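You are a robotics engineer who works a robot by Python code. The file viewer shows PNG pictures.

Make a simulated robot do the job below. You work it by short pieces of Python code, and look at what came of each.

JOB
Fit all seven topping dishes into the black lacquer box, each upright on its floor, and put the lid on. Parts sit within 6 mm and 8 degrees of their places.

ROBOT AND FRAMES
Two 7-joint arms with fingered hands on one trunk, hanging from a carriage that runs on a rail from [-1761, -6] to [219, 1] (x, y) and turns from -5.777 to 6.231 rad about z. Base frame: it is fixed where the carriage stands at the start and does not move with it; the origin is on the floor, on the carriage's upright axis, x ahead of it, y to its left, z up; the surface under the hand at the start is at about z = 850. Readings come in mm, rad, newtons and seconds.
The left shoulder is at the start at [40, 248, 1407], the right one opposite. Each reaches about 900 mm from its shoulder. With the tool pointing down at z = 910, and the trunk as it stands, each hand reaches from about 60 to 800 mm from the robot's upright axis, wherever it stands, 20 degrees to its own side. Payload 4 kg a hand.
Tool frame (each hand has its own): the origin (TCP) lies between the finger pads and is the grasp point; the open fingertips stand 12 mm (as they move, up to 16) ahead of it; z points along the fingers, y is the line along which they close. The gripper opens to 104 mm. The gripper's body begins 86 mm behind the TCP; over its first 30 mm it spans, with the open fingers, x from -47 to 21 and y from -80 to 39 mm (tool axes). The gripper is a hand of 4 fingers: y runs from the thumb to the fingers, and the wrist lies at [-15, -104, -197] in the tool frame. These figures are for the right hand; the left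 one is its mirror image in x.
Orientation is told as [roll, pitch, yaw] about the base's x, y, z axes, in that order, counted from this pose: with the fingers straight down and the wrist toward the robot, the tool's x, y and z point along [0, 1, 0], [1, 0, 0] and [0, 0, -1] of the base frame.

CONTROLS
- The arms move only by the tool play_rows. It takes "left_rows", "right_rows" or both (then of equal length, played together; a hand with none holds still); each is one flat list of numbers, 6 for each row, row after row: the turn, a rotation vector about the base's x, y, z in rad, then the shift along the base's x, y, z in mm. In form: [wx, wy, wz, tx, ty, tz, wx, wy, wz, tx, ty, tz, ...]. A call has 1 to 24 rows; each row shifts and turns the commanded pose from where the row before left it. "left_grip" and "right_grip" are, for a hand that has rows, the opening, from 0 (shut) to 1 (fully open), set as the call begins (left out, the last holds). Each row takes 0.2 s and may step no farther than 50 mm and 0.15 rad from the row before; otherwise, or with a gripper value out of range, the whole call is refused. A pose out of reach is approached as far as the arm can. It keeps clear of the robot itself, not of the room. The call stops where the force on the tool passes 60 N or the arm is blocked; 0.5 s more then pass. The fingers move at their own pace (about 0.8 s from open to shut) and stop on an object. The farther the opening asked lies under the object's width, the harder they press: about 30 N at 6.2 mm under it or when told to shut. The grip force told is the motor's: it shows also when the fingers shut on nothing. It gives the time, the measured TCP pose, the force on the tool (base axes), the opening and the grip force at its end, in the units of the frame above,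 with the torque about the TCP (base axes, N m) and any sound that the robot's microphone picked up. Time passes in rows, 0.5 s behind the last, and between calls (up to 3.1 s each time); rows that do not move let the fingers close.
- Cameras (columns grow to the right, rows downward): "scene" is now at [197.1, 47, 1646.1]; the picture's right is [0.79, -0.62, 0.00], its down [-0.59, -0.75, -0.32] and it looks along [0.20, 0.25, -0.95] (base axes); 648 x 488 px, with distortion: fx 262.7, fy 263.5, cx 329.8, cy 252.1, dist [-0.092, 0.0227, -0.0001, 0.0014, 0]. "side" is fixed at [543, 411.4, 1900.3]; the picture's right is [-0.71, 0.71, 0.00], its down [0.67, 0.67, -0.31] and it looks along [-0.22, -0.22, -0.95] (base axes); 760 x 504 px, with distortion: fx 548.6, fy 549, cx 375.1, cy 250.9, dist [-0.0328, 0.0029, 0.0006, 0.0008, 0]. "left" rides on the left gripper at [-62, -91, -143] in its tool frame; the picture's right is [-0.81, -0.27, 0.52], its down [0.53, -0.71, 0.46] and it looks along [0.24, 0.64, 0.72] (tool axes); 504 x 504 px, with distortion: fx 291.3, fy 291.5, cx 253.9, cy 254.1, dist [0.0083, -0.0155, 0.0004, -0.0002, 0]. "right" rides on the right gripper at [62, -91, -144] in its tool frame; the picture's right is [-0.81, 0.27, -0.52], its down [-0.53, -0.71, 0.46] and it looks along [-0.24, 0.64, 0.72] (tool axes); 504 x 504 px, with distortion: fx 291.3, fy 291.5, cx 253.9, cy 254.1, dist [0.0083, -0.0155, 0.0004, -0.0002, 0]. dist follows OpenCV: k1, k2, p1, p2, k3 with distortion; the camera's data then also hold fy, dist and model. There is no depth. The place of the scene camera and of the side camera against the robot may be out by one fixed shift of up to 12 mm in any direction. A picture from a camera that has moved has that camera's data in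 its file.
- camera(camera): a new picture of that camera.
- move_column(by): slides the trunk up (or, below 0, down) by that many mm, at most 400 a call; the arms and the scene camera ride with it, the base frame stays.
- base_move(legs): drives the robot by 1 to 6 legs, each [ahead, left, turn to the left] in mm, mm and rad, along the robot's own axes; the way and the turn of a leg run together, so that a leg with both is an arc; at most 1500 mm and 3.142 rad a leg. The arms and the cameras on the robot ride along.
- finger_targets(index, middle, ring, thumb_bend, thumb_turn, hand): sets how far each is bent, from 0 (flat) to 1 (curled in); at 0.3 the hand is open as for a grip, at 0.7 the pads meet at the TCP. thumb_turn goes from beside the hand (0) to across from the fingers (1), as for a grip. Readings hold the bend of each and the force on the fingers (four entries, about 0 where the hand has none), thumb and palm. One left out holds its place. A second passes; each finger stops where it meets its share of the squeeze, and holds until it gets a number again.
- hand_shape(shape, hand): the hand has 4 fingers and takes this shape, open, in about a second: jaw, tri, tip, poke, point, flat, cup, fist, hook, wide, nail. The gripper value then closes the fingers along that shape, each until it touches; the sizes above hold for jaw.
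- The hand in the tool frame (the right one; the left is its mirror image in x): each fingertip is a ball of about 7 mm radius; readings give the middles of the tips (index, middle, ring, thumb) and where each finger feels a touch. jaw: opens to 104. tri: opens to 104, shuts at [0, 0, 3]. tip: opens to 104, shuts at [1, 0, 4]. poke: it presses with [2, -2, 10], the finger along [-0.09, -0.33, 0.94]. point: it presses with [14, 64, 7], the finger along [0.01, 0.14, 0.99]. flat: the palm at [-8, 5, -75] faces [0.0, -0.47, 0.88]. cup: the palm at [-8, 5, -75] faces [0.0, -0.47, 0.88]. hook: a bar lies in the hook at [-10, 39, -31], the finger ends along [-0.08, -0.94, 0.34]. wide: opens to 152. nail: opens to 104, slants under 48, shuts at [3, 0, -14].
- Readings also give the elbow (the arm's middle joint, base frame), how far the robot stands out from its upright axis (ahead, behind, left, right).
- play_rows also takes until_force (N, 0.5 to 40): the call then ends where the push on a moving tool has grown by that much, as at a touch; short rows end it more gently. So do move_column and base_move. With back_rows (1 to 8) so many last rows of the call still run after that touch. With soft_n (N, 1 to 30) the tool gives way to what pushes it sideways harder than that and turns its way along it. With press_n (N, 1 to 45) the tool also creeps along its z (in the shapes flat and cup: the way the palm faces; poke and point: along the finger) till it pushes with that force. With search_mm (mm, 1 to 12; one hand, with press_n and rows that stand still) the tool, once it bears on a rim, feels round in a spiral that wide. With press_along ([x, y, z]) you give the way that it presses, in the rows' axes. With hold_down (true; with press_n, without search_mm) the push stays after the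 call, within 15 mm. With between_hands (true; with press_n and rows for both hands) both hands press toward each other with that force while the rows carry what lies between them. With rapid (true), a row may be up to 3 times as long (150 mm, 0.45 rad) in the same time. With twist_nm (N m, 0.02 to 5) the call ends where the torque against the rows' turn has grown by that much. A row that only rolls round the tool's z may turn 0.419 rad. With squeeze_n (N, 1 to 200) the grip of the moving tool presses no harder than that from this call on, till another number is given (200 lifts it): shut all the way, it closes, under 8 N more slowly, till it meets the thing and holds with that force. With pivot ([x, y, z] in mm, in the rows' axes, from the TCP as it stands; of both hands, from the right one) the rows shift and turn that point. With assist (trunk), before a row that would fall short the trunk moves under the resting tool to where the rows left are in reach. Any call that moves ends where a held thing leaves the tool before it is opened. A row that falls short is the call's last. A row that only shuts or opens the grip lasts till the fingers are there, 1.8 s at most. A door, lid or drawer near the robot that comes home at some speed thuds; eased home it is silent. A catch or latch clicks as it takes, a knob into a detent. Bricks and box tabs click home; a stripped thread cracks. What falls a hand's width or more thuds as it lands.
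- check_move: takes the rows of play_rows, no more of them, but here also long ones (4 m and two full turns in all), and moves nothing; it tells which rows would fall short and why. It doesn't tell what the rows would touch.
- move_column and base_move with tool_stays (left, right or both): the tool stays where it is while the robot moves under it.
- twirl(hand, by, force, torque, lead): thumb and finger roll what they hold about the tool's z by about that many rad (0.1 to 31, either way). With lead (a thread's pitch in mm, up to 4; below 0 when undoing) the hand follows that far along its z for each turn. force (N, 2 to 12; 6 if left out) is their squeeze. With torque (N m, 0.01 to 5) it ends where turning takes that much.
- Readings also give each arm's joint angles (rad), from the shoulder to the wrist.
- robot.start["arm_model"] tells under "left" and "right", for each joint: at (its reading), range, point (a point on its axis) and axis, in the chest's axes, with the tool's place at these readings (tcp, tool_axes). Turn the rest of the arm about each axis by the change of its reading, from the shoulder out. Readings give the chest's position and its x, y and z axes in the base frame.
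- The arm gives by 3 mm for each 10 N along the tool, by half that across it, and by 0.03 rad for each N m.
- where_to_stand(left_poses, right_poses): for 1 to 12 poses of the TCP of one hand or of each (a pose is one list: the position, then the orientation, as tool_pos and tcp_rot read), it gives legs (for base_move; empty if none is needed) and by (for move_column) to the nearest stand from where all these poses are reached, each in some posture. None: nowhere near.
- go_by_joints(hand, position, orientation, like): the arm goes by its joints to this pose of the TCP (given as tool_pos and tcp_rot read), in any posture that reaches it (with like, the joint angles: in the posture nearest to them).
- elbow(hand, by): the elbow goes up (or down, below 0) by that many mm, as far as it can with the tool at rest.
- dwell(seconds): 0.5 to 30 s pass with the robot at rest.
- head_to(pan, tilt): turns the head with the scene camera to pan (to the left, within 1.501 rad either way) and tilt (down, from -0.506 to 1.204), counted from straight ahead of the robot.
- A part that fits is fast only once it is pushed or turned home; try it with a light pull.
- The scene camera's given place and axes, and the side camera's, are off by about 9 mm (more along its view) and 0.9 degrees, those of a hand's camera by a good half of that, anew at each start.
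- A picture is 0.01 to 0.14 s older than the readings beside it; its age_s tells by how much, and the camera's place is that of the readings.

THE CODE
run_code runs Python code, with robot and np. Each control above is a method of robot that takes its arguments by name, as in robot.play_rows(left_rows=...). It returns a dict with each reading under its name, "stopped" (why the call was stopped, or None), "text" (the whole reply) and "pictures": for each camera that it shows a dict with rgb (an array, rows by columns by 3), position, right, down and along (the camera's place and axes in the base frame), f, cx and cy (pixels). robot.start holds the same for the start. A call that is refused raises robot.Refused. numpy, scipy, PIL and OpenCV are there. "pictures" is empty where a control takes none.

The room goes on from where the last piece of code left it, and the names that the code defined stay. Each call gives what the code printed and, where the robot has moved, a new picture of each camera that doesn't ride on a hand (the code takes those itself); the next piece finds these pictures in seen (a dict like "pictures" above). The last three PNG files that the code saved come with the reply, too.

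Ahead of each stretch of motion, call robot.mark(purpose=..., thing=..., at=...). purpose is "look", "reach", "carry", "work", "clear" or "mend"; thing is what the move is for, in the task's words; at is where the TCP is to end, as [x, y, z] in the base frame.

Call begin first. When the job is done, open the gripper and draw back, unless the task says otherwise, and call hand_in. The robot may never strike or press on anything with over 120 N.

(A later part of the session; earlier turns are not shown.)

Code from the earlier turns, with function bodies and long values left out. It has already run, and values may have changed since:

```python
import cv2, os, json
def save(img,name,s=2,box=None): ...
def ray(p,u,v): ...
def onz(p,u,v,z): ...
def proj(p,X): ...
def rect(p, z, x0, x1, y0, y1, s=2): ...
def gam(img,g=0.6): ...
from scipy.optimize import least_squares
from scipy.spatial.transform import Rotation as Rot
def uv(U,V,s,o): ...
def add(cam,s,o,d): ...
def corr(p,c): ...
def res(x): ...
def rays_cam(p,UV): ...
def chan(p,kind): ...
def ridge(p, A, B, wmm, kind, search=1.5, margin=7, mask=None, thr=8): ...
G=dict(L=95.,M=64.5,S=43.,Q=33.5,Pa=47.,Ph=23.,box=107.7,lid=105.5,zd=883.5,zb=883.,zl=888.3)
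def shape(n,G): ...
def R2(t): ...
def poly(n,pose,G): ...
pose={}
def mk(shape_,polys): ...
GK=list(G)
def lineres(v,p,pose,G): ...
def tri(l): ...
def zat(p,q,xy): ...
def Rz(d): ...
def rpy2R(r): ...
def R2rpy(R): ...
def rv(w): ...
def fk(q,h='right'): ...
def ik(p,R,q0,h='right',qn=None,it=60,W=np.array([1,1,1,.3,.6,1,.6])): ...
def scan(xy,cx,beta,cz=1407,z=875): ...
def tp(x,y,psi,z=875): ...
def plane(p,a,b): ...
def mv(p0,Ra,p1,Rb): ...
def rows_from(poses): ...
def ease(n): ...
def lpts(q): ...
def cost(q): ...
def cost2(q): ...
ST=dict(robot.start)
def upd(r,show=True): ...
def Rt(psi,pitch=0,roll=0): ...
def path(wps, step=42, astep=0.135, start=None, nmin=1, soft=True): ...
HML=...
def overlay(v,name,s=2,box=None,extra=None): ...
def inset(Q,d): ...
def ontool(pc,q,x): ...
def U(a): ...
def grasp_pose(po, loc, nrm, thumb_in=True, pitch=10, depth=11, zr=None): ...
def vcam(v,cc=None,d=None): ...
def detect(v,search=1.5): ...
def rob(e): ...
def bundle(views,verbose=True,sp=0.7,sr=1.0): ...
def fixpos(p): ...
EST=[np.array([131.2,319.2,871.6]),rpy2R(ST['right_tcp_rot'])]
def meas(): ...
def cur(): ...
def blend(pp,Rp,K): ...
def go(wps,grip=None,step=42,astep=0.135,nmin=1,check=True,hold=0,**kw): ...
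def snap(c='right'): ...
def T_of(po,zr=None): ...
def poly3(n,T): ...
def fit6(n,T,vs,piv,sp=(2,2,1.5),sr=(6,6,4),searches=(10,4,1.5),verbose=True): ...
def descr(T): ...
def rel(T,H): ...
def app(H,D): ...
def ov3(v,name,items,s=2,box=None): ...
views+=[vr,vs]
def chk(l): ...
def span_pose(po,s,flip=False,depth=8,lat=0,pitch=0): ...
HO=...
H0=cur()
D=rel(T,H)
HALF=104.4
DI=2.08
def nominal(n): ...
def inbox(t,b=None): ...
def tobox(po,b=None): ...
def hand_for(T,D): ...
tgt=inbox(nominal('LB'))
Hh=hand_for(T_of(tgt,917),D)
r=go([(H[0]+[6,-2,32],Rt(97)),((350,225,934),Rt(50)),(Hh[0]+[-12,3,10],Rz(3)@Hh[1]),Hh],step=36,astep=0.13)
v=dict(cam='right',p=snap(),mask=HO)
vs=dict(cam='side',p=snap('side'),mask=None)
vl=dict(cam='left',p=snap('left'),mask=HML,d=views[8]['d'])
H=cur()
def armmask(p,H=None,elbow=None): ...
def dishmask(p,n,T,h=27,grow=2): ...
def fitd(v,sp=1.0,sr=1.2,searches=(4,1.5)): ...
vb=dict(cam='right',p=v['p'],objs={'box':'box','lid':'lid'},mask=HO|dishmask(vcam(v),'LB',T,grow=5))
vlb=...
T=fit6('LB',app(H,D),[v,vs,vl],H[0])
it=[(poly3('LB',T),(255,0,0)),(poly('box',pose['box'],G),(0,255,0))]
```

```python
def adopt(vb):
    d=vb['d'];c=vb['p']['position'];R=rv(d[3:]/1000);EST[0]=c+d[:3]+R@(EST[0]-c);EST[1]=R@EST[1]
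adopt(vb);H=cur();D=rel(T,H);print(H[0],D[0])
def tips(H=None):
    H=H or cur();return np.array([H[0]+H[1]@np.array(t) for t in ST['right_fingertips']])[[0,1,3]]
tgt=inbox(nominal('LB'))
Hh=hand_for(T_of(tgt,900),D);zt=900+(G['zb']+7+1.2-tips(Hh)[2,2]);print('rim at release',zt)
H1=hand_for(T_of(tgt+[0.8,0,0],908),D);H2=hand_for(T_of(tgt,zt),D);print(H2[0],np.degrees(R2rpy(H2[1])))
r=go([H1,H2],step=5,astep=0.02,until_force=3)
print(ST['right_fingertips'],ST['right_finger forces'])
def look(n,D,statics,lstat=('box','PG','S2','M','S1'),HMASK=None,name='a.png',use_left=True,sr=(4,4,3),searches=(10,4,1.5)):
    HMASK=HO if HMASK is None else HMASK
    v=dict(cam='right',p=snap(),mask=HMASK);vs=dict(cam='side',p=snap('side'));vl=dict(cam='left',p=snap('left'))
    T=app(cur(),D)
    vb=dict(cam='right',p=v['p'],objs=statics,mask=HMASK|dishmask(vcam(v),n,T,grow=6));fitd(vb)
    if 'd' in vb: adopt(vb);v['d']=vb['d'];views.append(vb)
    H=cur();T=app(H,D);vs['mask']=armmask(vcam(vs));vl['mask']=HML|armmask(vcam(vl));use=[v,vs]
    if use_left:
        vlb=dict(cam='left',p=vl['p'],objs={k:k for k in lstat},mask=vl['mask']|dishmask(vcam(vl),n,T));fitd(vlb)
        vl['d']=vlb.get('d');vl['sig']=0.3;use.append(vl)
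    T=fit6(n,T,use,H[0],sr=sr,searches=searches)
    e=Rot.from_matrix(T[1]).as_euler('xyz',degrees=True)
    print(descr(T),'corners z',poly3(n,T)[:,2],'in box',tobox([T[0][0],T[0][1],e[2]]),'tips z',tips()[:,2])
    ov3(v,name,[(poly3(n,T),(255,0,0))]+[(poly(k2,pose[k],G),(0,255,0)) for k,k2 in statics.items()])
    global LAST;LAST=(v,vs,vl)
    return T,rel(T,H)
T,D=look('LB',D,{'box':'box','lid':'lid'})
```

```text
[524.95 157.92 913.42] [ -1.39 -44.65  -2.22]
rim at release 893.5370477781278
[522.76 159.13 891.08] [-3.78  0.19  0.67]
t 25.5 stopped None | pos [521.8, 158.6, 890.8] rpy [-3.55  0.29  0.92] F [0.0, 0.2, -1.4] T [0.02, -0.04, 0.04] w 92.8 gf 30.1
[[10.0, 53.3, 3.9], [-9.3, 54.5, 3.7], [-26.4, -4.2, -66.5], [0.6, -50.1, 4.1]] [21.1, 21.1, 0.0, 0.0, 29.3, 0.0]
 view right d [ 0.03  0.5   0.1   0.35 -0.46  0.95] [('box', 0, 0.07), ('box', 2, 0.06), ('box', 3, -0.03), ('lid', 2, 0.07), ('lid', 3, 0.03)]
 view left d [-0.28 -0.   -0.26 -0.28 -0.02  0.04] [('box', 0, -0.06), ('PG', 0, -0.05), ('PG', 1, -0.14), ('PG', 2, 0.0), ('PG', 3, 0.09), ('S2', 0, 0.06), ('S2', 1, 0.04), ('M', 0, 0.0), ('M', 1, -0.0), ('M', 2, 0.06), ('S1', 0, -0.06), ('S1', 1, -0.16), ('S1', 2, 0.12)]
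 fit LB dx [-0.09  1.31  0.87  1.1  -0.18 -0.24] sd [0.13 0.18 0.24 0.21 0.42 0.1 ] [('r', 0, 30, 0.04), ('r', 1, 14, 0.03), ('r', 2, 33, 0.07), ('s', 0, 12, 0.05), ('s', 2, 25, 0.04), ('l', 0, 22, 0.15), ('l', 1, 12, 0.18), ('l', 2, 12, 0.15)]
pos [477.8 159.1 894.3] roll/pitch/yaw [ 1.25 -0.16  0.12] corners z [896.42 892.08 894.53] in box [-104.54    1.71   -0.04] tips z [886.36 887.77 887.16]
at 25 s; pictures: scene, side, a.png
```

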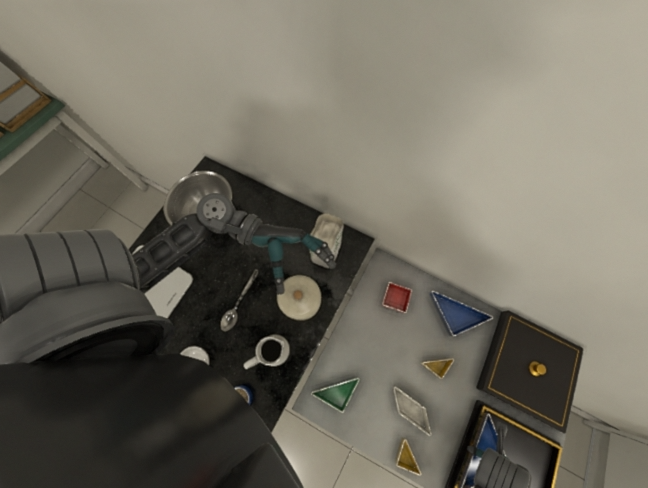

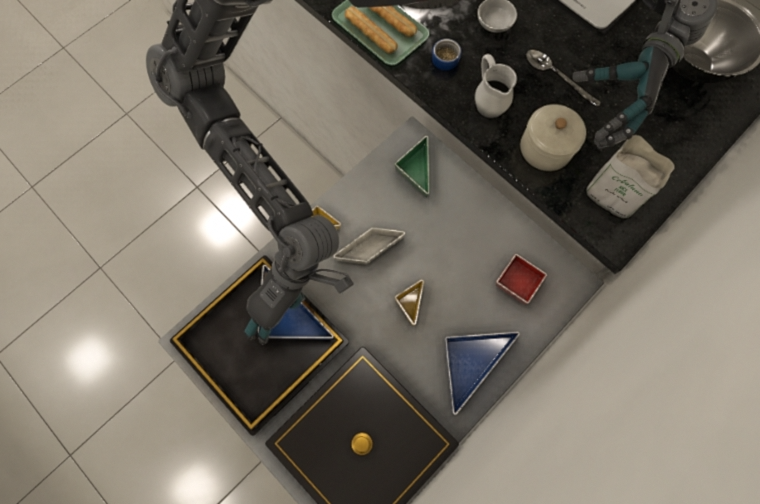

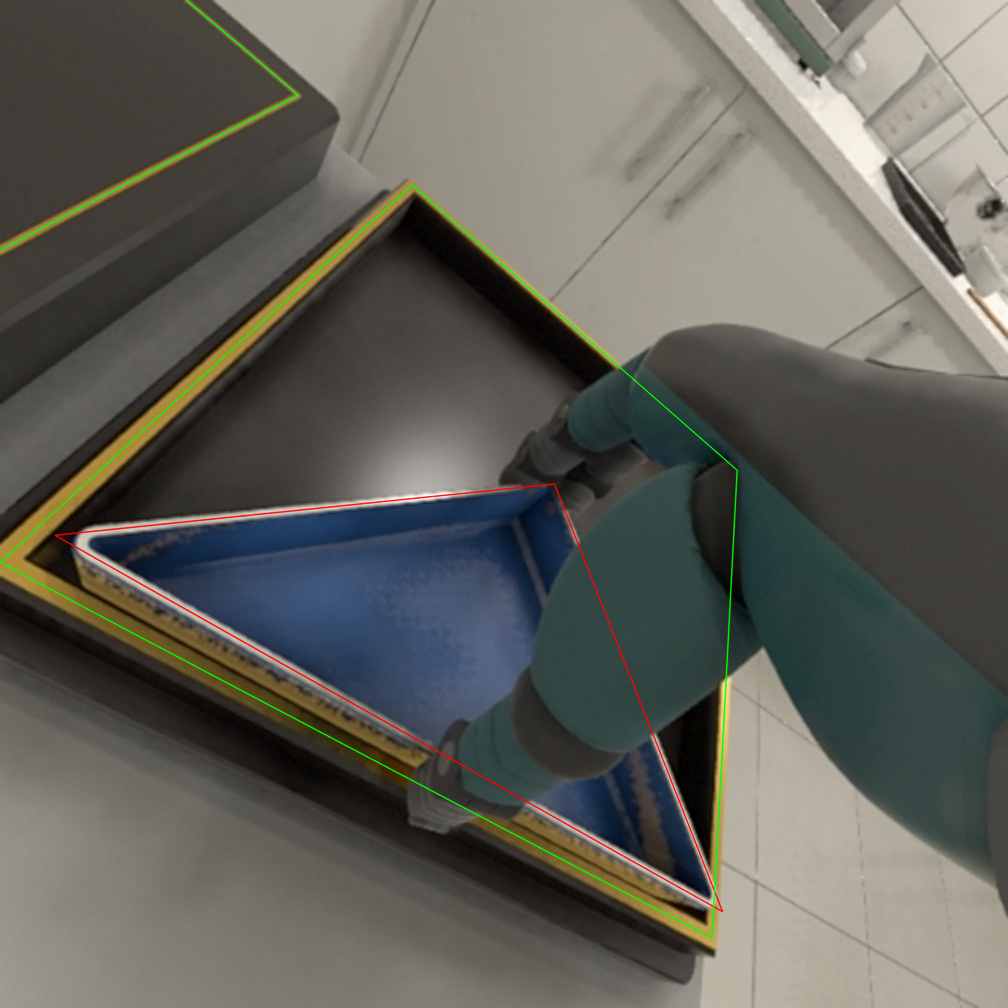

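```python
H=cur()
r=go([(H[0]+[0,-1.8,-1.0],H[1])],until_force=3)
robot.mark(purpose='clear',thing='large blue topping dish',at=[520,160,925])
r=upd(robot.play_rows(right_rows=[0.]*6,right_grip=1.0));print(ST['right_fingertips'],ST['right_finger forces'],[l for l in r['text'].split('\n') if 'sound' in l or 'hear' in l])
v=dict(cam='right',p=snap(),mask=HO);vs=dict(cam='side',p=snap('side'));vs['mask']=armmask(vcam(vs))
T=T_of(tgt,883.6)
vb=dict(cam='right',p=v['p'],objs={'box':'box','lid':'lid'},mask=HO|dishmask(vcam(v),'LB',T,grow=5));fitd(vb);adopt(vb);v['d']=vb['d']
T=fit6('LB',T,[v,vs],T[0],sp=(2,2,3),sr=(.5,.5,2));print(descr(T),tobox([*T[0][:2],Rot.from_matrix(T[1]).as_euler('xyz',degrees=True)[2]]))
ov3(v,'a.png',[(poly3('LB',T),(255,0,0))])
```

```text
t 26.2 stopped None | pos [521.9, 158.4, 890.6] rpy [-3.55  0.29  0.92] F [-0.3, 0.4, -1.7] T [-0.03, -0.01, 0.02] w 92.8 gf 29.4
t 31.6 stopped None | pos [522.1, 158.2, 890.4] rpy [-3.55  0.34  0.92] F [0.5, -0.5, -0.9] T [0.04, 0.01, -0.01] w 96.6 gf 0.1
[[10.4, 57.3, 3.1], [-9.0, 57.4, 5.0], [-26.4, -4.2, -66.5], [-0.1, -56.1, 3.0]] [0.0, 1.0, 0.1, 0.1, 0.0, 0.0] []
 view right d [ 0.1  -0.13  0.07  0.12 -0.18  0.12] [('box', 0, 0.05), ('box', 2, 0.03), ('box', 3, -0.02), ('lid', 2, 0.04), ('lid', 3, 0.01)]
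 fit LB dx [-0.65  0.03  4.15  0.13 -0.31  0.12] sd [0.12 0.2  0.3  0.22 0.35 0.1 ] [('r', 0, 30, 0.05), ('r', 1, 13, 0.07), ('r', 2, 34, 0.08), ('s', 0, 15, 0.05), ('s', 2, 26, 0.05)]
pos [477.5 157.4 887.7] roll/pitch/yaw [ 0.13 -0.31  0.28] [-104.87    0.04    0.12]
at 33 s; pictures: scene, side, a.png
```

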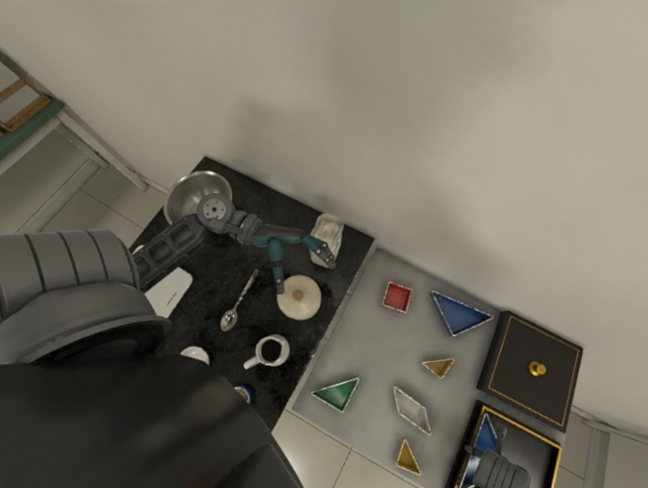

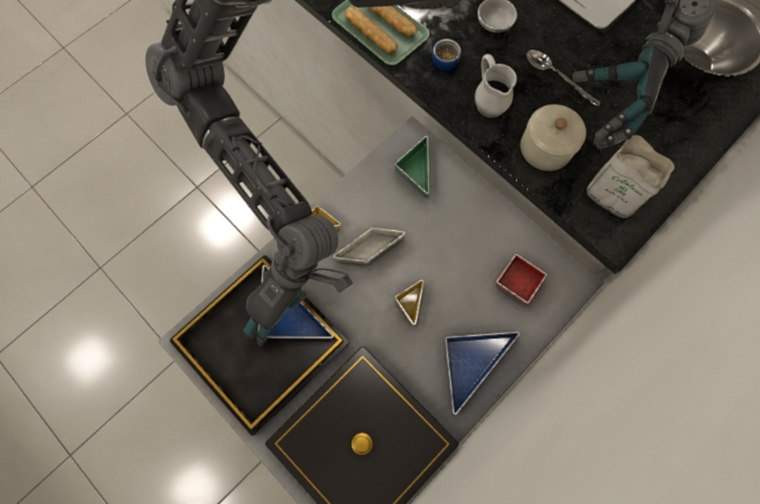

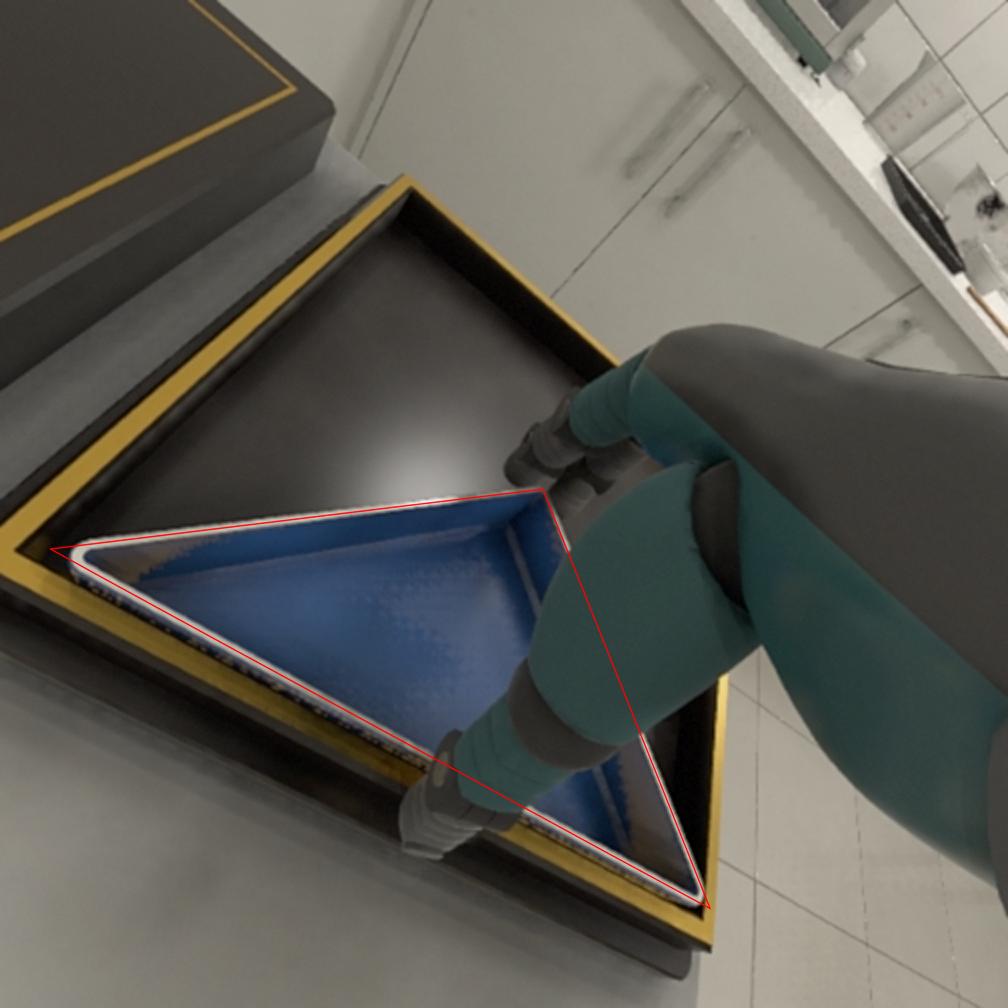

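```python
pose['LBb']=np.array([T[0][0],T[0][1],Rot.from_matrix(T[1]).as_euler('xyz',degrees=True)[2]]);G['zs']=887.7;GK.append('zs')
def poly(n,pose_,G,key=None):
    z=G[{'box':'zb','lid':'zl'}.get(n,'zs' if n.endswith('b') else 'zd')]
    q=shape(n.rstrip('b'),G)@R2(np.radians(pose_[2])).T+pose_[:2];return np.c_[q,np.full(len(q),z)]
def wedge_pose(po,a,side=1,beta=22.5,depth=7,shift=1.8):
    c=np.array([a*0.317,0]);u=U(side*beta)
    t=(a+0.7-c[0])/(u[0]+abs(u[1]));th=c+t*u+6*U(side*45)
    fi=c-u*(c[0]+0.5)/u[0]-[6,0]
    m=(th+fi)/2-u*shift;ang=np.degrees(np.arctan2(*(fi-th)[::-1]))
    R=Rt(po[2]+ang);xy=po[:2]+R2(np.radians(po[2]))@m
    return np.r_[xy,G['zd']-depth]-R@np.array([0,-0.35,3.8]),R,np.linalg.norm(th-fi)
pg,Rg,wd=wedge_pose(pose['LA'],G['L']);print(pg,wd,np.degrees(R2rpy(Rg)))
H=cur()
r=go([(H[0]+[0,0,22],H[1])],step=14,grip=1.0)
v=dict(cam='right',p=snap(),mask=HO,objs={'box':'box','lid':'lid','LBb':'LBb'})
robot.mark(purpose='reach',thing='second large blue topping dish',at=pg.round(0).tolist())
r=go([((480,215,935),Rt(25)),((350,425,925),Rt(105)),(pg+[0,0,24],Rg)],step=42)
print(ST['right_fingertips'],ST['right_joint angles'],ST['right_elbow'])
vs=dict(cam='side',p=snap('side'),objs={'box':'box','LBb':'LBb','M':'M','S2':'S2','PG':'PG'});vs['mask']=armmask(vcam(vs))
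v2=dict(cam='right',p=snap(),mask=HO,objs={'LA':'LA','Q':'Q','S1':'S1','lid':'lid'})
fitd(v);fitd(v2);detect(vs);views+=[v,v2,vs];bundle(views);adopt(v2)
print(tobox(pose['LBb']))
ov3(v2,'a.png',[(poly('LA',pose['LA'],G),(255,0,0))]);ov3(v,'b.png',[(poly('LBb',pose['LBb'],G),(255,0,0))])
```

```text
[329.99 461.26 874.44] 98.21389727551167 [  0.     0.   116.95]
t 36.4 stopped None | pos [519.9, 158.2, 912.4] rpy [-3.55  0.29  0.92] F [-0.1, -0.3, 0.2] T [0.0, 0.02, 0.0] w 102.7 gf 0.0
t 40.3 stopped None | pos [331.9, 460.4, 898.7] rpy [  0.29   0.06 116.94] F [-0.3, -0.1, -0.5] T [-0.01, 0.02, -0.01] w 102.7 gf 0.1
[[9.5, 58.8, 2.6], [-9.1, 58.9, 4.2], [-24.7, -6.9, -55.6], [-0.4, -60.4, 2.2]] [0.529, 0.522, -0.869, 1.398, 0.96, -0.826, -0.377] [437.8, 31.3, 1165.0]
 view right d [-0.79  0.04  0.48  0.07 -0.31  1.95] [('box', 0, -0.01), ('box', 1, 0.44), ('box', 2, 0.15), ('box', 3, -0.02), ('lid', 2, -0.02), ('lid', 3, -0.01), ('LBb', 0, -0.28), ('LBb', 1, -0.22), ('LBb', 2, 0.06)]
 view right d [-0.09 -1.49  0.22 -0.16  1.16  1.91] [('LA', 0, -0.02), ('LA', 1, 0.02), ('LA', 2, -0.07), ('Q', 0, -0.02), ('Q', 1, -0.12), ('Q', 3, -0.07), ('lid', 0, -0.1), ('lid', 1, -0.13)]
{'L': 99.47, 'M': 69.02, 'S': 47.22, 'Q': 34.86, 'Pa': 49.33, 'Ph': 24.02, 'box': 109.09, 'lid': 106.52, 'zd': 877.46, 'zb': 878.96, 'zl': 883.61, 'zs': 887.05} sd z 0.86
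LA [322.32 498.12 -85.58] [0.51 0.57 0.09]
LB [159.14 252.32  86.15] [0.34 0.34 0.09]
LB2 [185.4  247.32  99.56] [0.35 0.34 0.09]
LBb [478.06 157.51   0.22] [0.44 0.38 0.1 ]
M [ 96.48 130.09 -45.1 ] [0.37 0.38 0.2 ]
PG [303.94 170.28  -7.  ] [0.33 0.29 0.15]
Q [143.11 423.69   9.18] [0.46 0.5  0.17]
S1 [316.81 318.37 -56.31] [0.38 0.37 0.2 ]
S2 [ 350.87   74.16 -128.17] [0.34 0.31 0.18]
box [582.6  157.72   0.16] [0.55 0.44 0.07]
lid [570.54 424.61   0.42] [0.63 0.58 0.08]
scene [ -6.01 -11.94  16.64  12.56   0.44 -16.14] [1.6  1.82 1.11 2.18 1.92 1.25]
side [13.71  6.41  5.99 -1.59 -2.9  -7.92] [1.72 1.87 1.34 1.78 1.58 1.11]
left [-3.31  2.78  2.09  3.39 -2.05 -3.21] [0.72 0.7  0.73 1.03 1.12 1.12]
right [ 3.15  1.07  5.11 -7.07 -2.15  2.13] [0.49 0.46 0.66 0.87 0.85 0.96]
[('scene', 0.07), ('side', 0.05), ('left', 0.06), ('right', 0.05), ('right', 0.09), ('left', 0.09), ('side', 0.04), ('right', 0.05), ('left', 0.08), ('right', 0.04), ('right', 0.07), ('side', 0.04), ('right', 0.06), ('right', 0.04), ('left', 0.09), ('right', 0.04), ('right', 0.04), ('right', 0.05), ('side', 0.05)]
[-104.54    0.09    0.06]
at 40 s; pictures: scene, side, a.png, b.png
```

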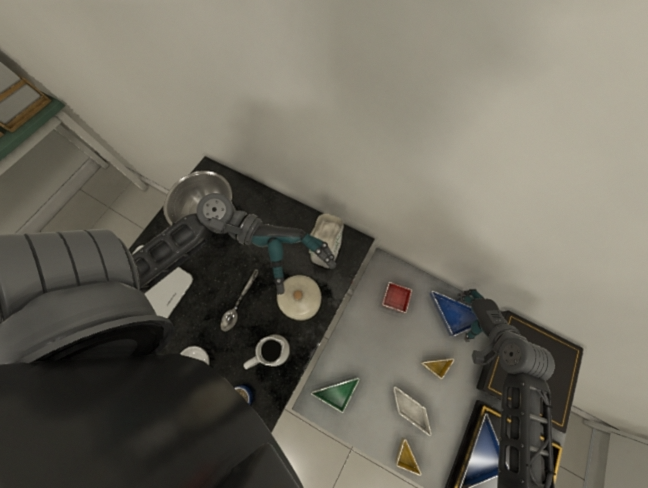

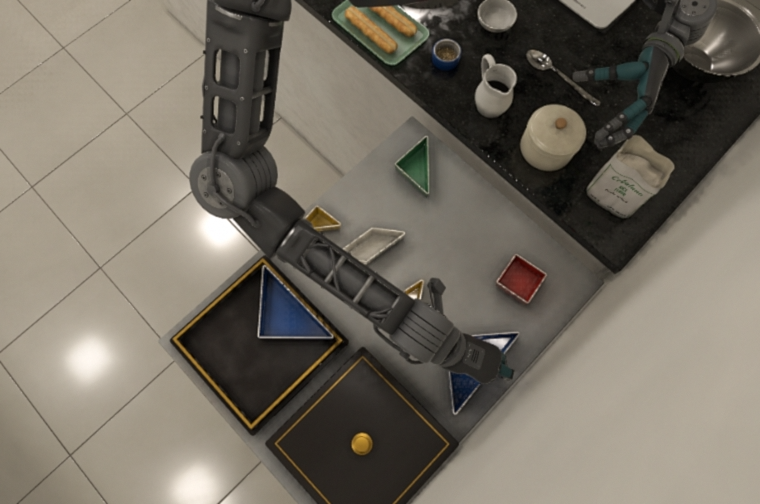

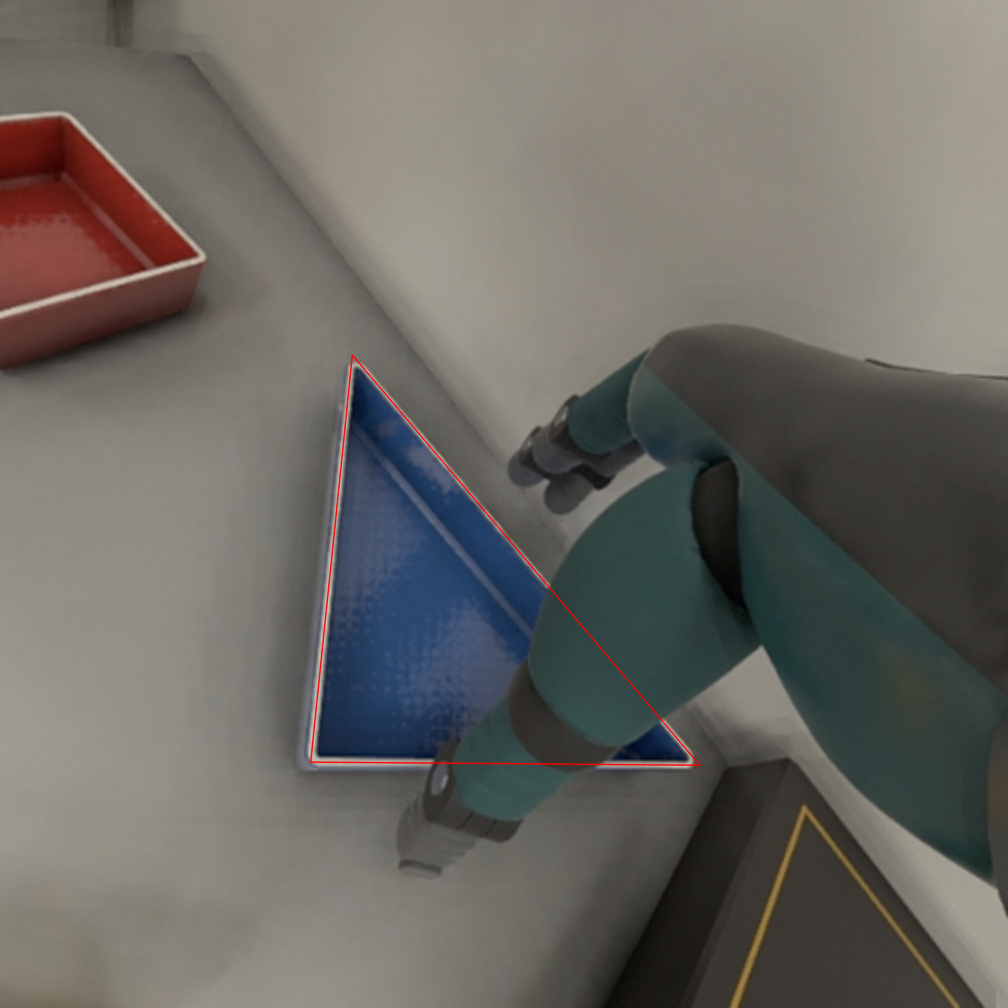

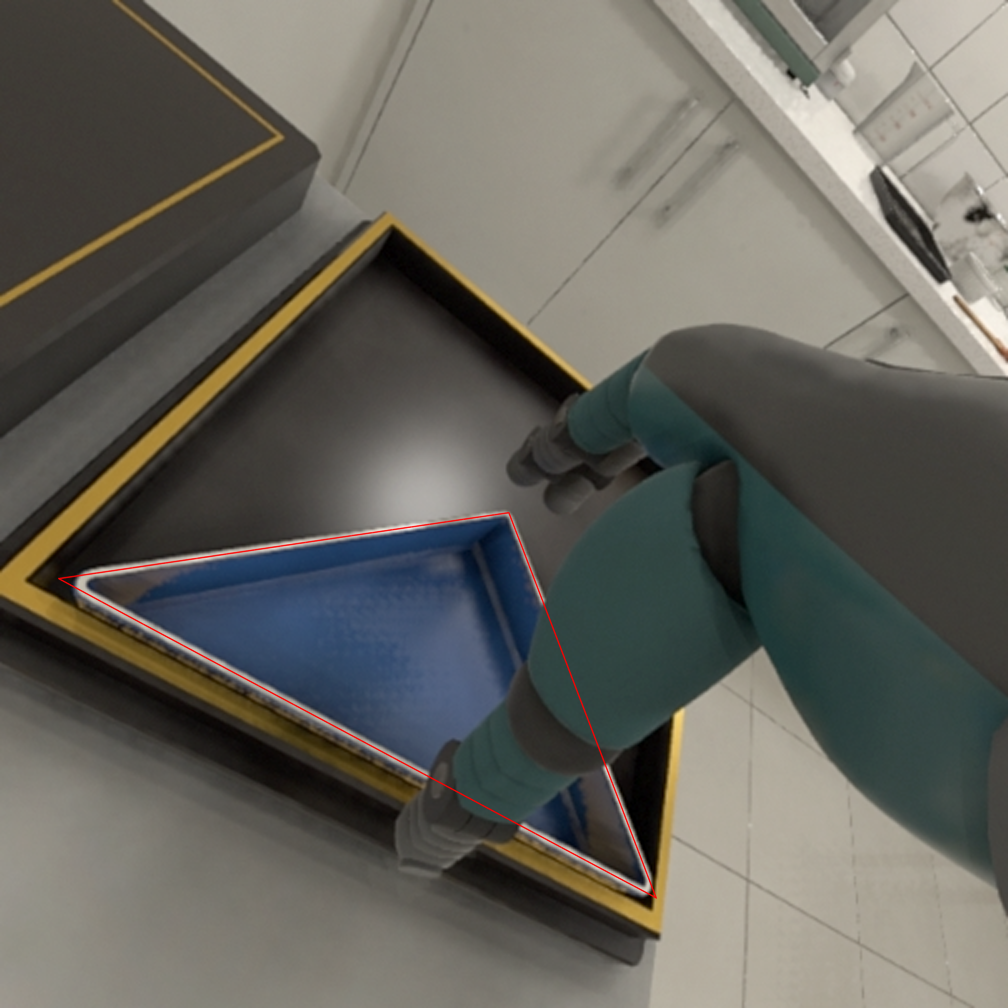

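```python
pg,Rg,wd=wedge_pose(pose['LA'],G['L'],depth=7.5)
r=go([(pg,Rg)],step=8,until_force=4)
print(ST['right_fingertips'],ST['right_finger forces'])
def close(sq):
    r=upd(robot.play_rows(right_rows=[0.]*6,right_grip=0.0,squeeze_n=sq));print(ST['right_fingertips'],ST['right_finger forces']);return r
def held(n,T,statics,name='a.png',M=None,sr=(1,1,5),sp=(4,4,1),searches=(10,4,1.5)):
    M=HO if M is None else M
    v=dict(cam='right',p=snap(),mask=M);vs=dict(cam='side',p=snap('side'));vs['mask']=armmask(vcam(vs))
    vb=dict(cam='right',p=v['p'],objs=statics,mask=M|dishmask(vcam(v),n,T,grow=8));fitd(vb)
    if 'd' in vb: adopt(vb);v['d']=vb['d']
    T=fit6(n,T,[v,vs],cur()[0],sp=sp,sr=sr,searches=searches);D=rel(T,cur())
    print(descr(T),'corners z',poly3(n,T)[:,2],'D',D[0],'tips z',tips()[:,2]);ov3(v,name,[(poly3(n,T),(255,0,0))]);return T,D
if not r['stopped']:
    close(12)
    T,D=held('LA',T_of(pose['LA']),{'Q':'Q','lid':'lid'})
```

```text
t 41.8 stopped None | pos [331.6, 461.5, 873.9] rpy [ -0.29  -0.11 116.71] F [-0.4, 0.2, -0.1] T [-0.01, 0.02, 0.0] w 102.7 gf 0.0
[[9.5, 58.8, 2.6], [-9.1, 58.9, 4.2], [-24.7, -6.9, -55.6], [-0.4, -60.4, 2.2]] [0.0, 0.1, 0.0, 0.0, 0.0, 0.0]
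t 43.0 stopped None | pos [331.8, 461.6, 874.1] rpy [ -0.29  -0.11 116.71] F [0.0, 0.2, -0.2] T [-0.02, 0.03, 0.0] w 84.3 gf 2.7
[[8.6, 52.7, 4.2], [-9.1, 43.9, 4.3], [-24.7, -6.9, -55.6], [0.5, -53.5, 3.4]] [0.0, 0.8, 0.0, 0.0, 0.6, 0.1]
 view right d [-0.85  0.6   0.22  0.28 -0.34  0.62] [('Q', 0, 0.01), ('Q', 1, -0.01), ('Q', 3, -0.02), ('lid', 0, -0.05), ('lid', 1, 0.0)]
 fit LA dx [-0.21 -0.23  0.08 -0.17  0.04  0.12] sd [0.1  0.15 0.35 0.35 0.16 0.08] [('r', 0, 18, 0.01), ('r', 1, 40, 0.08), ('r', 2, 19, 0.07), ('s', 0, 19, 0.05), ('s', 1, 14, 0.1), ('s', 2, 14, 0.1)]
pos [322.  497.9 877.4] roll/pitch/yaw [ -0.06  -0.16 -85.46] corners z [877.34 877.54 877.72] D [-9.26 35.26 -3.29] tips z [869.91 869.85 870.6 ]
at 43 s; pictures: scene, side, a.png
```

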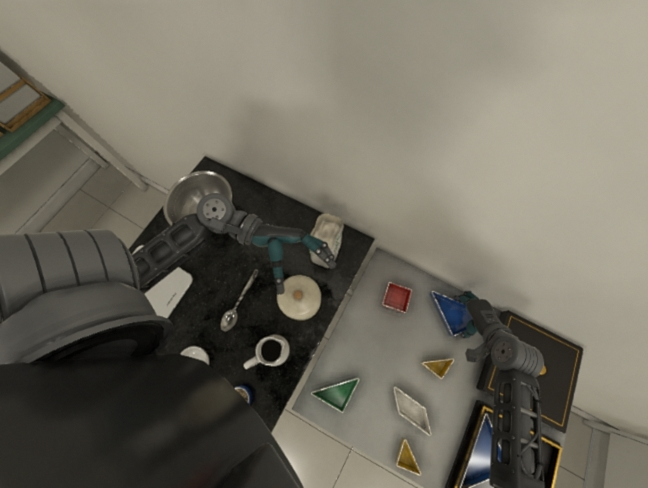

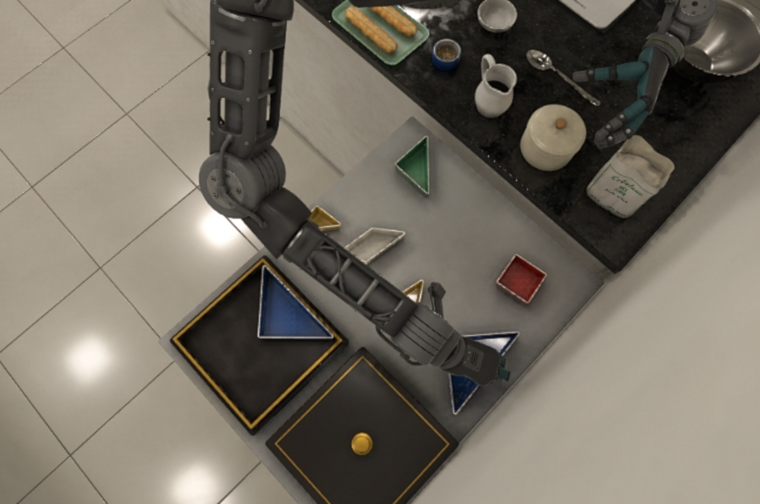

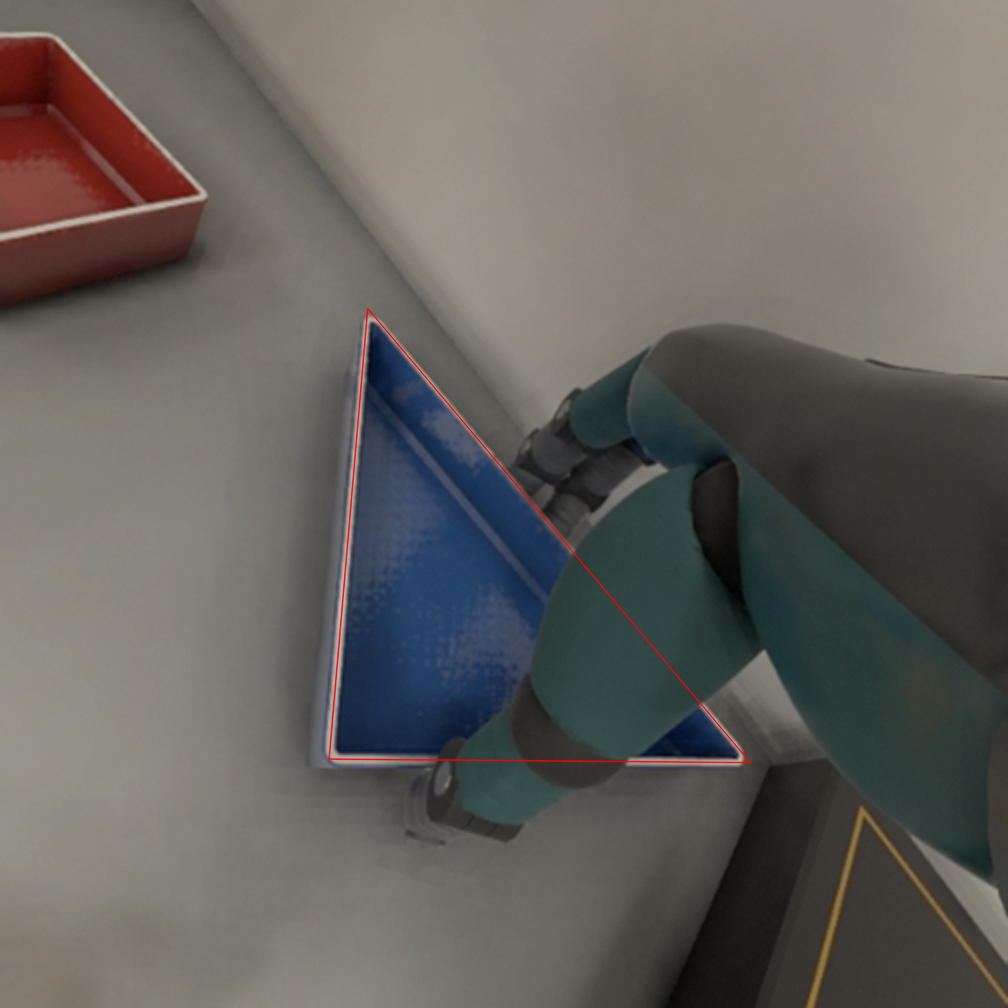

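```python
print(ST['time_s'],ST['right_finger_force'],ST['right_fingertips'],ST['right_finger forces'])
r=upd(robot.dwell(seconds=0.6));print(ST['right_fingertips'],ST['right_finger forces'])
T,D=held('LA',T,{'Q':'Q','lid':'lid'})
```

```text
43.0 2.7 [[8.6, 52.7, 4.2], [-9.1, 43.9, 4.3], [-24.7, -6.9, -55.6], [0.5, -53.5, 3.4]] [0.0, 0.8, 0.0, 0.0, 0.6, 0.1]
t 43.6 stopped None | pos [332.0, 461.5, 874.3] rpy [ -0.29  -0.11 116.71] F [1.1, -0.3, 0.1] T [0.01, -0.02, 0.02] w 83.5 gf 11.8
[[7.8, 51.0, 4.0], [-8.5, 42.4, 4.6], [-25.0, -7.6, -58.7], [1.1, -49.7, 3.0]] [5.1, 5.3, 0.0, 0.0, 10.4, 0.0]
 view right d [-0.09  0.09  0.24  0.19 -0.45  0.59] [('Q', 0, 0.02), ('Q', 1, 0.02), ('Q', 3, -0.04), ('lid', 0, -0.02), ('lid', 1, -0.0)]
 fit LA dx [-0.37  0.01  0.05  0.03  0.   -0.16] sd [0.09 0.15 0.35 0.35 0.16 0.08] [('r', 0, 18, 0.06), ('r', 1, 40, 0.09), ('r', 2, 20, 0.06), ('s', 0, 19, 0.05), ('s', 1, 14, 0.05), ('s', 2, 14, 0.1)]
pos [321.8 497.9 877.5] roll/pitch/yaw [ -0.06  -0.13 -85.63] corners z [877.41 877.61 877.74] D [-9.08 35.25 -3.1 ] tips z [870.36 869.82 871.26]
at 44 s; pictures: scene, side, a.png
```

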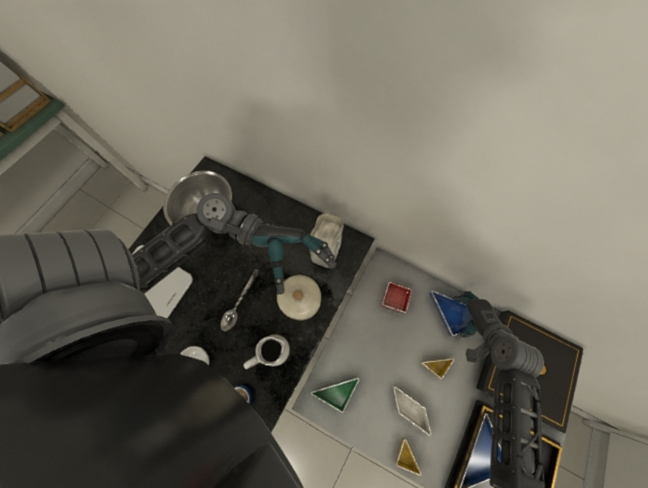

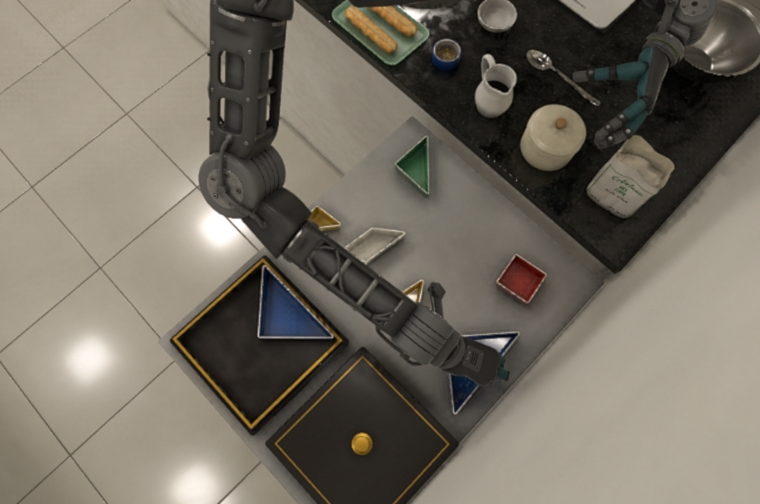

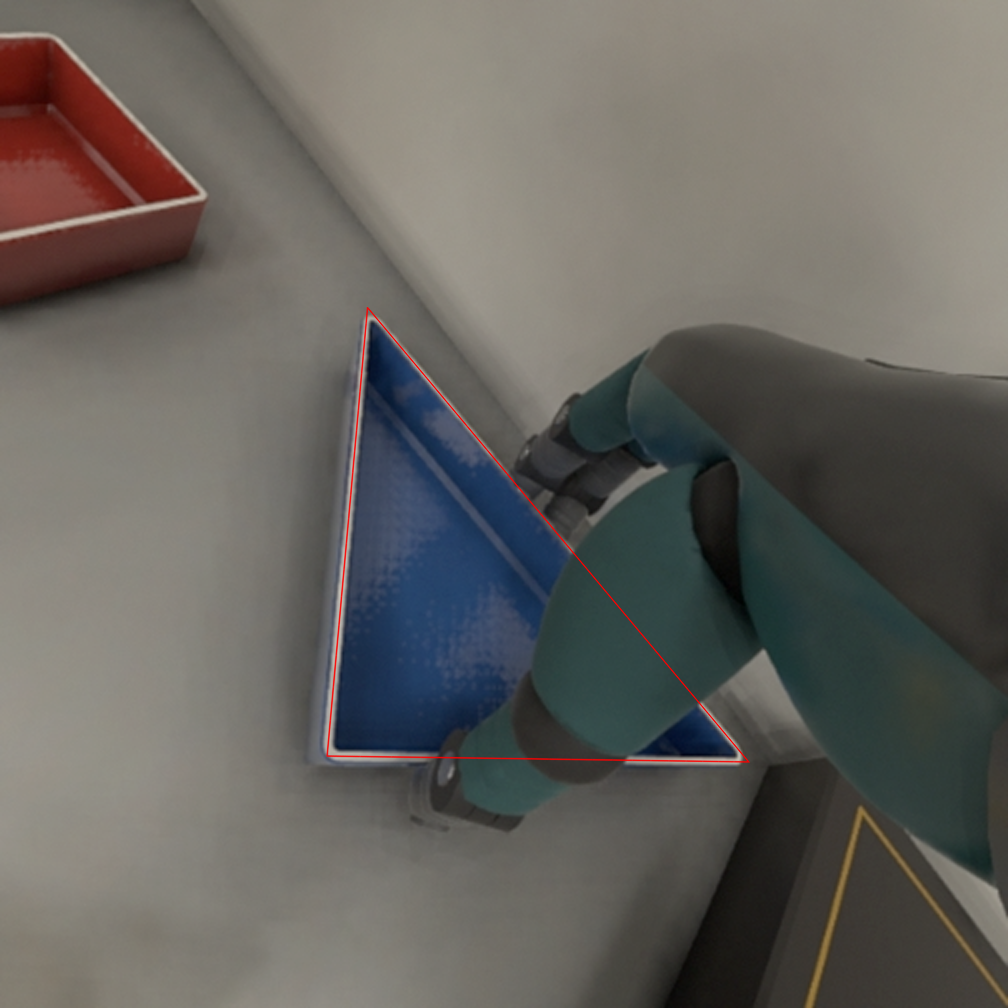

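```python
robot.mark(purpose='carry',thing='second large blue topping dish',at=[588,225,891])
H=cur();r=go([(H[0]+[0,-2,14],H[1])],step=6)
print(ST['right_fingertips'],ST['right_finger forces'])
T,D=held('LA',app(cur(),D),{'Q':'Q','lid':'lid'},sr=(4,4,3),sp=(3,3,2))
```

```text
t 44.8 stopped None | pos [329.7, 459.7, 888.3] rpy [ -0.4   -0.06 116.6 ] F [0.2, 0.1, -1.6] T [-0.06, -0.01, -0.01] w 82.9 gf 11.8
[[8.8, 48.9, 3.6], [-8.5, 42.4, 4.6], [-25.0, -4.5, -64.7], [1.1, -49.7, 3.0]] [5.5, 4.9, 0.0, 0.1, 10.5, 0.0]
 view right d [-0.18  0.34  0.51  0.43 -0.44  1.27] [('Q', 0, 0.05), ('Q', 1, -0.07), ('Q', 3, -0.06), ('lid', 0, -0.07), ('lid', 1, -0.01)]
 fit LA dx [-1.37  0.12  0.4   0.32 -0.11  0.19] sd [0.09 0.16 0.38 0.39 0.16 0.08] [('r', 0, 18, 0.02), ('r', 1, 40, 0.06), ('r', 2, 20, 0.05), ('s', 0, 19, 0.05), ('s', 1, 13, 0.05), ('s', 2, 14, 0.05)]
pos [320.4 495.7 892.1] roll/pitch/yaw [  0.18   0.21 -85.6 ] corners z [892.4  891.79 891.72] D [-7.87 35.49 -3.12] tips z [885.29 884.39 885.81]
at 45 s; pictures: scene, side, a.png
```

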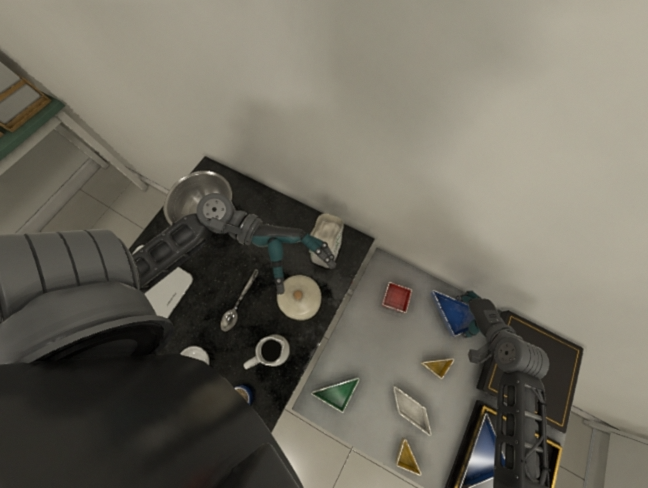

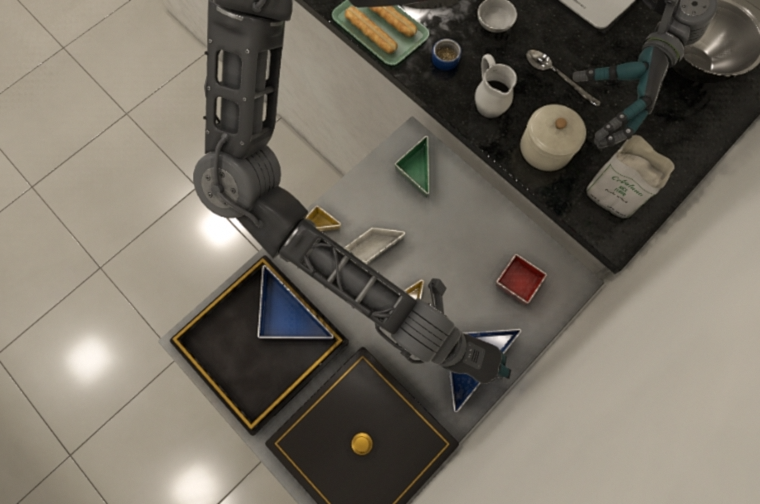

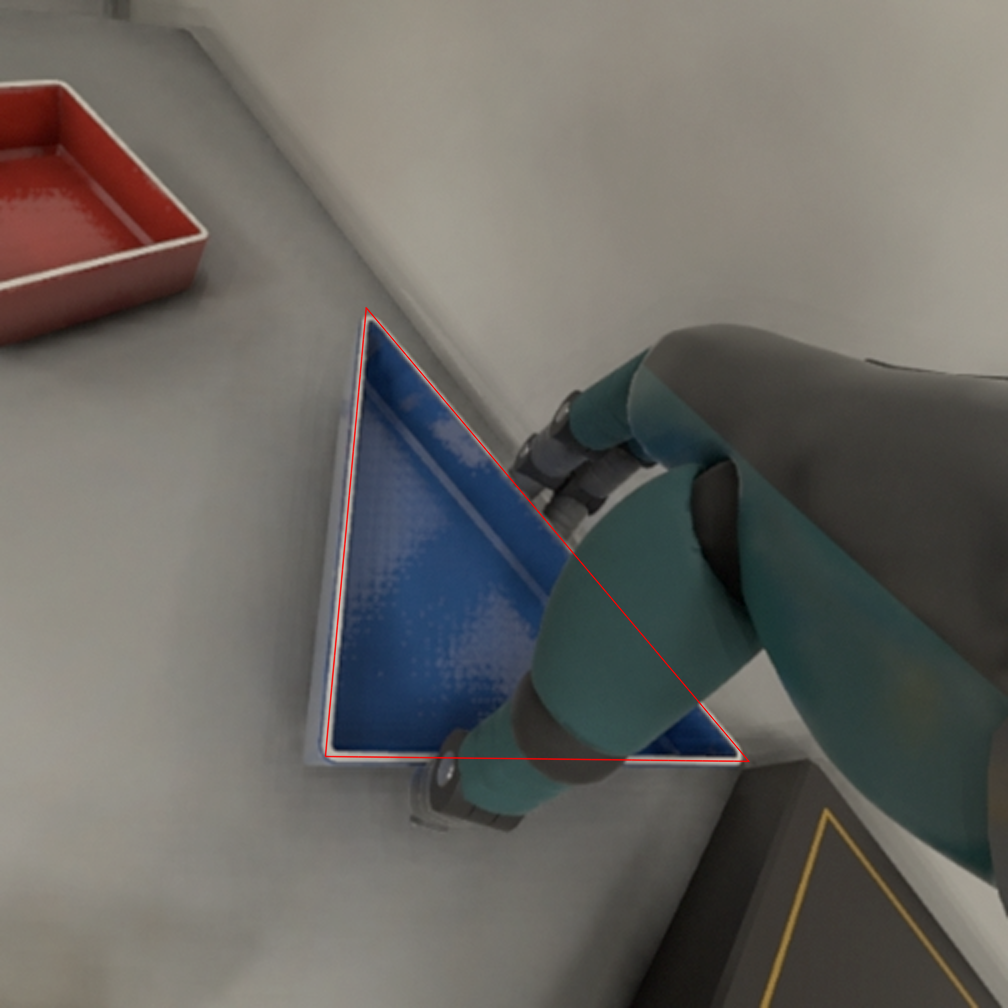

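```python
tgt=inbox((-1.5,104.3,-90));Hh=hand_for(T_of(tgt,919),D);print(Hh[0],np.degrees(R2rpy(Hh[1])))
H=cur()
r=go([(H[0]+[4,-14,34],H[1]),((440,325,938),Rt(114.5)),(Hh[0]+[-10,5,11],Hh[1]),Hh],step=36)
print(ST['right_fingertips'],ST['right_finger forces'])
T,D=look('LA',D,{'box':'box','lid':'lid','LBb':'LBb'},lstat=('PG','S2','M','S1'));print(D[0])
```

```text
[587.14 226.21 915.9 ] [ -0.12   0.06 112.53]
t 48.4 stopped None | pos [586.8, 227.9, 914.5] rpy [  0.06   0.11 112.53] F [0.2, -0.5, -2.5] T [-0.03, 0.01, 0.03] w 81.9 gf 12.0
[[8.8, 48.9, 3.6], [-8.5, 42.4, 4.6], [-25.5, -4.1, -65.0], [1.1, -49.7, 3.0]] [5.6, 5.2, 0.1, 0.0, 10.8, 0.0]
 view right d [-1.05  1.72 -0.68 -0.31 -0.51 -0.98] [('box', 3, -0.05), ('lid', 0, 0.02), ('lid', 1, 0.0), ('lid', 2, -0.02), ('LBb', 0, 0.04), ('LBb', 1, 0.07), ('LBb', 2, 0.03)]
 view left d [-0.31 -0.22 -0.19  0.05  0.12  0.34] [('PG', 0, -0.1), ('PG', 1, -0.2), ('PG', 2, 0.03), ('PG', 3, 0.02), ('S2', 0, 0.05), ('S2', 1, 0.07), ('S2', 2, 0.13), ('M', 0, 0.01), ('M', 1, -0.06), ('M', 2, 0.1), ('S1', 0, -0.1), ('S1', 1, -0.05)]
 fit LA dx [-0.94  0.27  0.24 -0.05  0.09  0.36] sd [0.1  0.13 0.3  0.34 0.14 0.07] [('r', 0, 18, 0.04), ('r', 1, 40, 0.1), ('r', 2, 20, 0.08), ('s', 0, 21, 0.06), ('s', 1, 27, 0.15), ('s', 2, 10, 0.04), ('l', 1, 6, 0.07)]
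pos [578.7 264.6 917.9] roll/pitch/yaw [ -0.15  -0.14 -89.54] corners z [917.66 918.17 918.15] in box [ -3.62 106.88 -89.7 ] tips z [910.94 909.96 911.75]
[-6.89 36.15 -3.34]
at 48 s; pictures: scene, side, a.png
```

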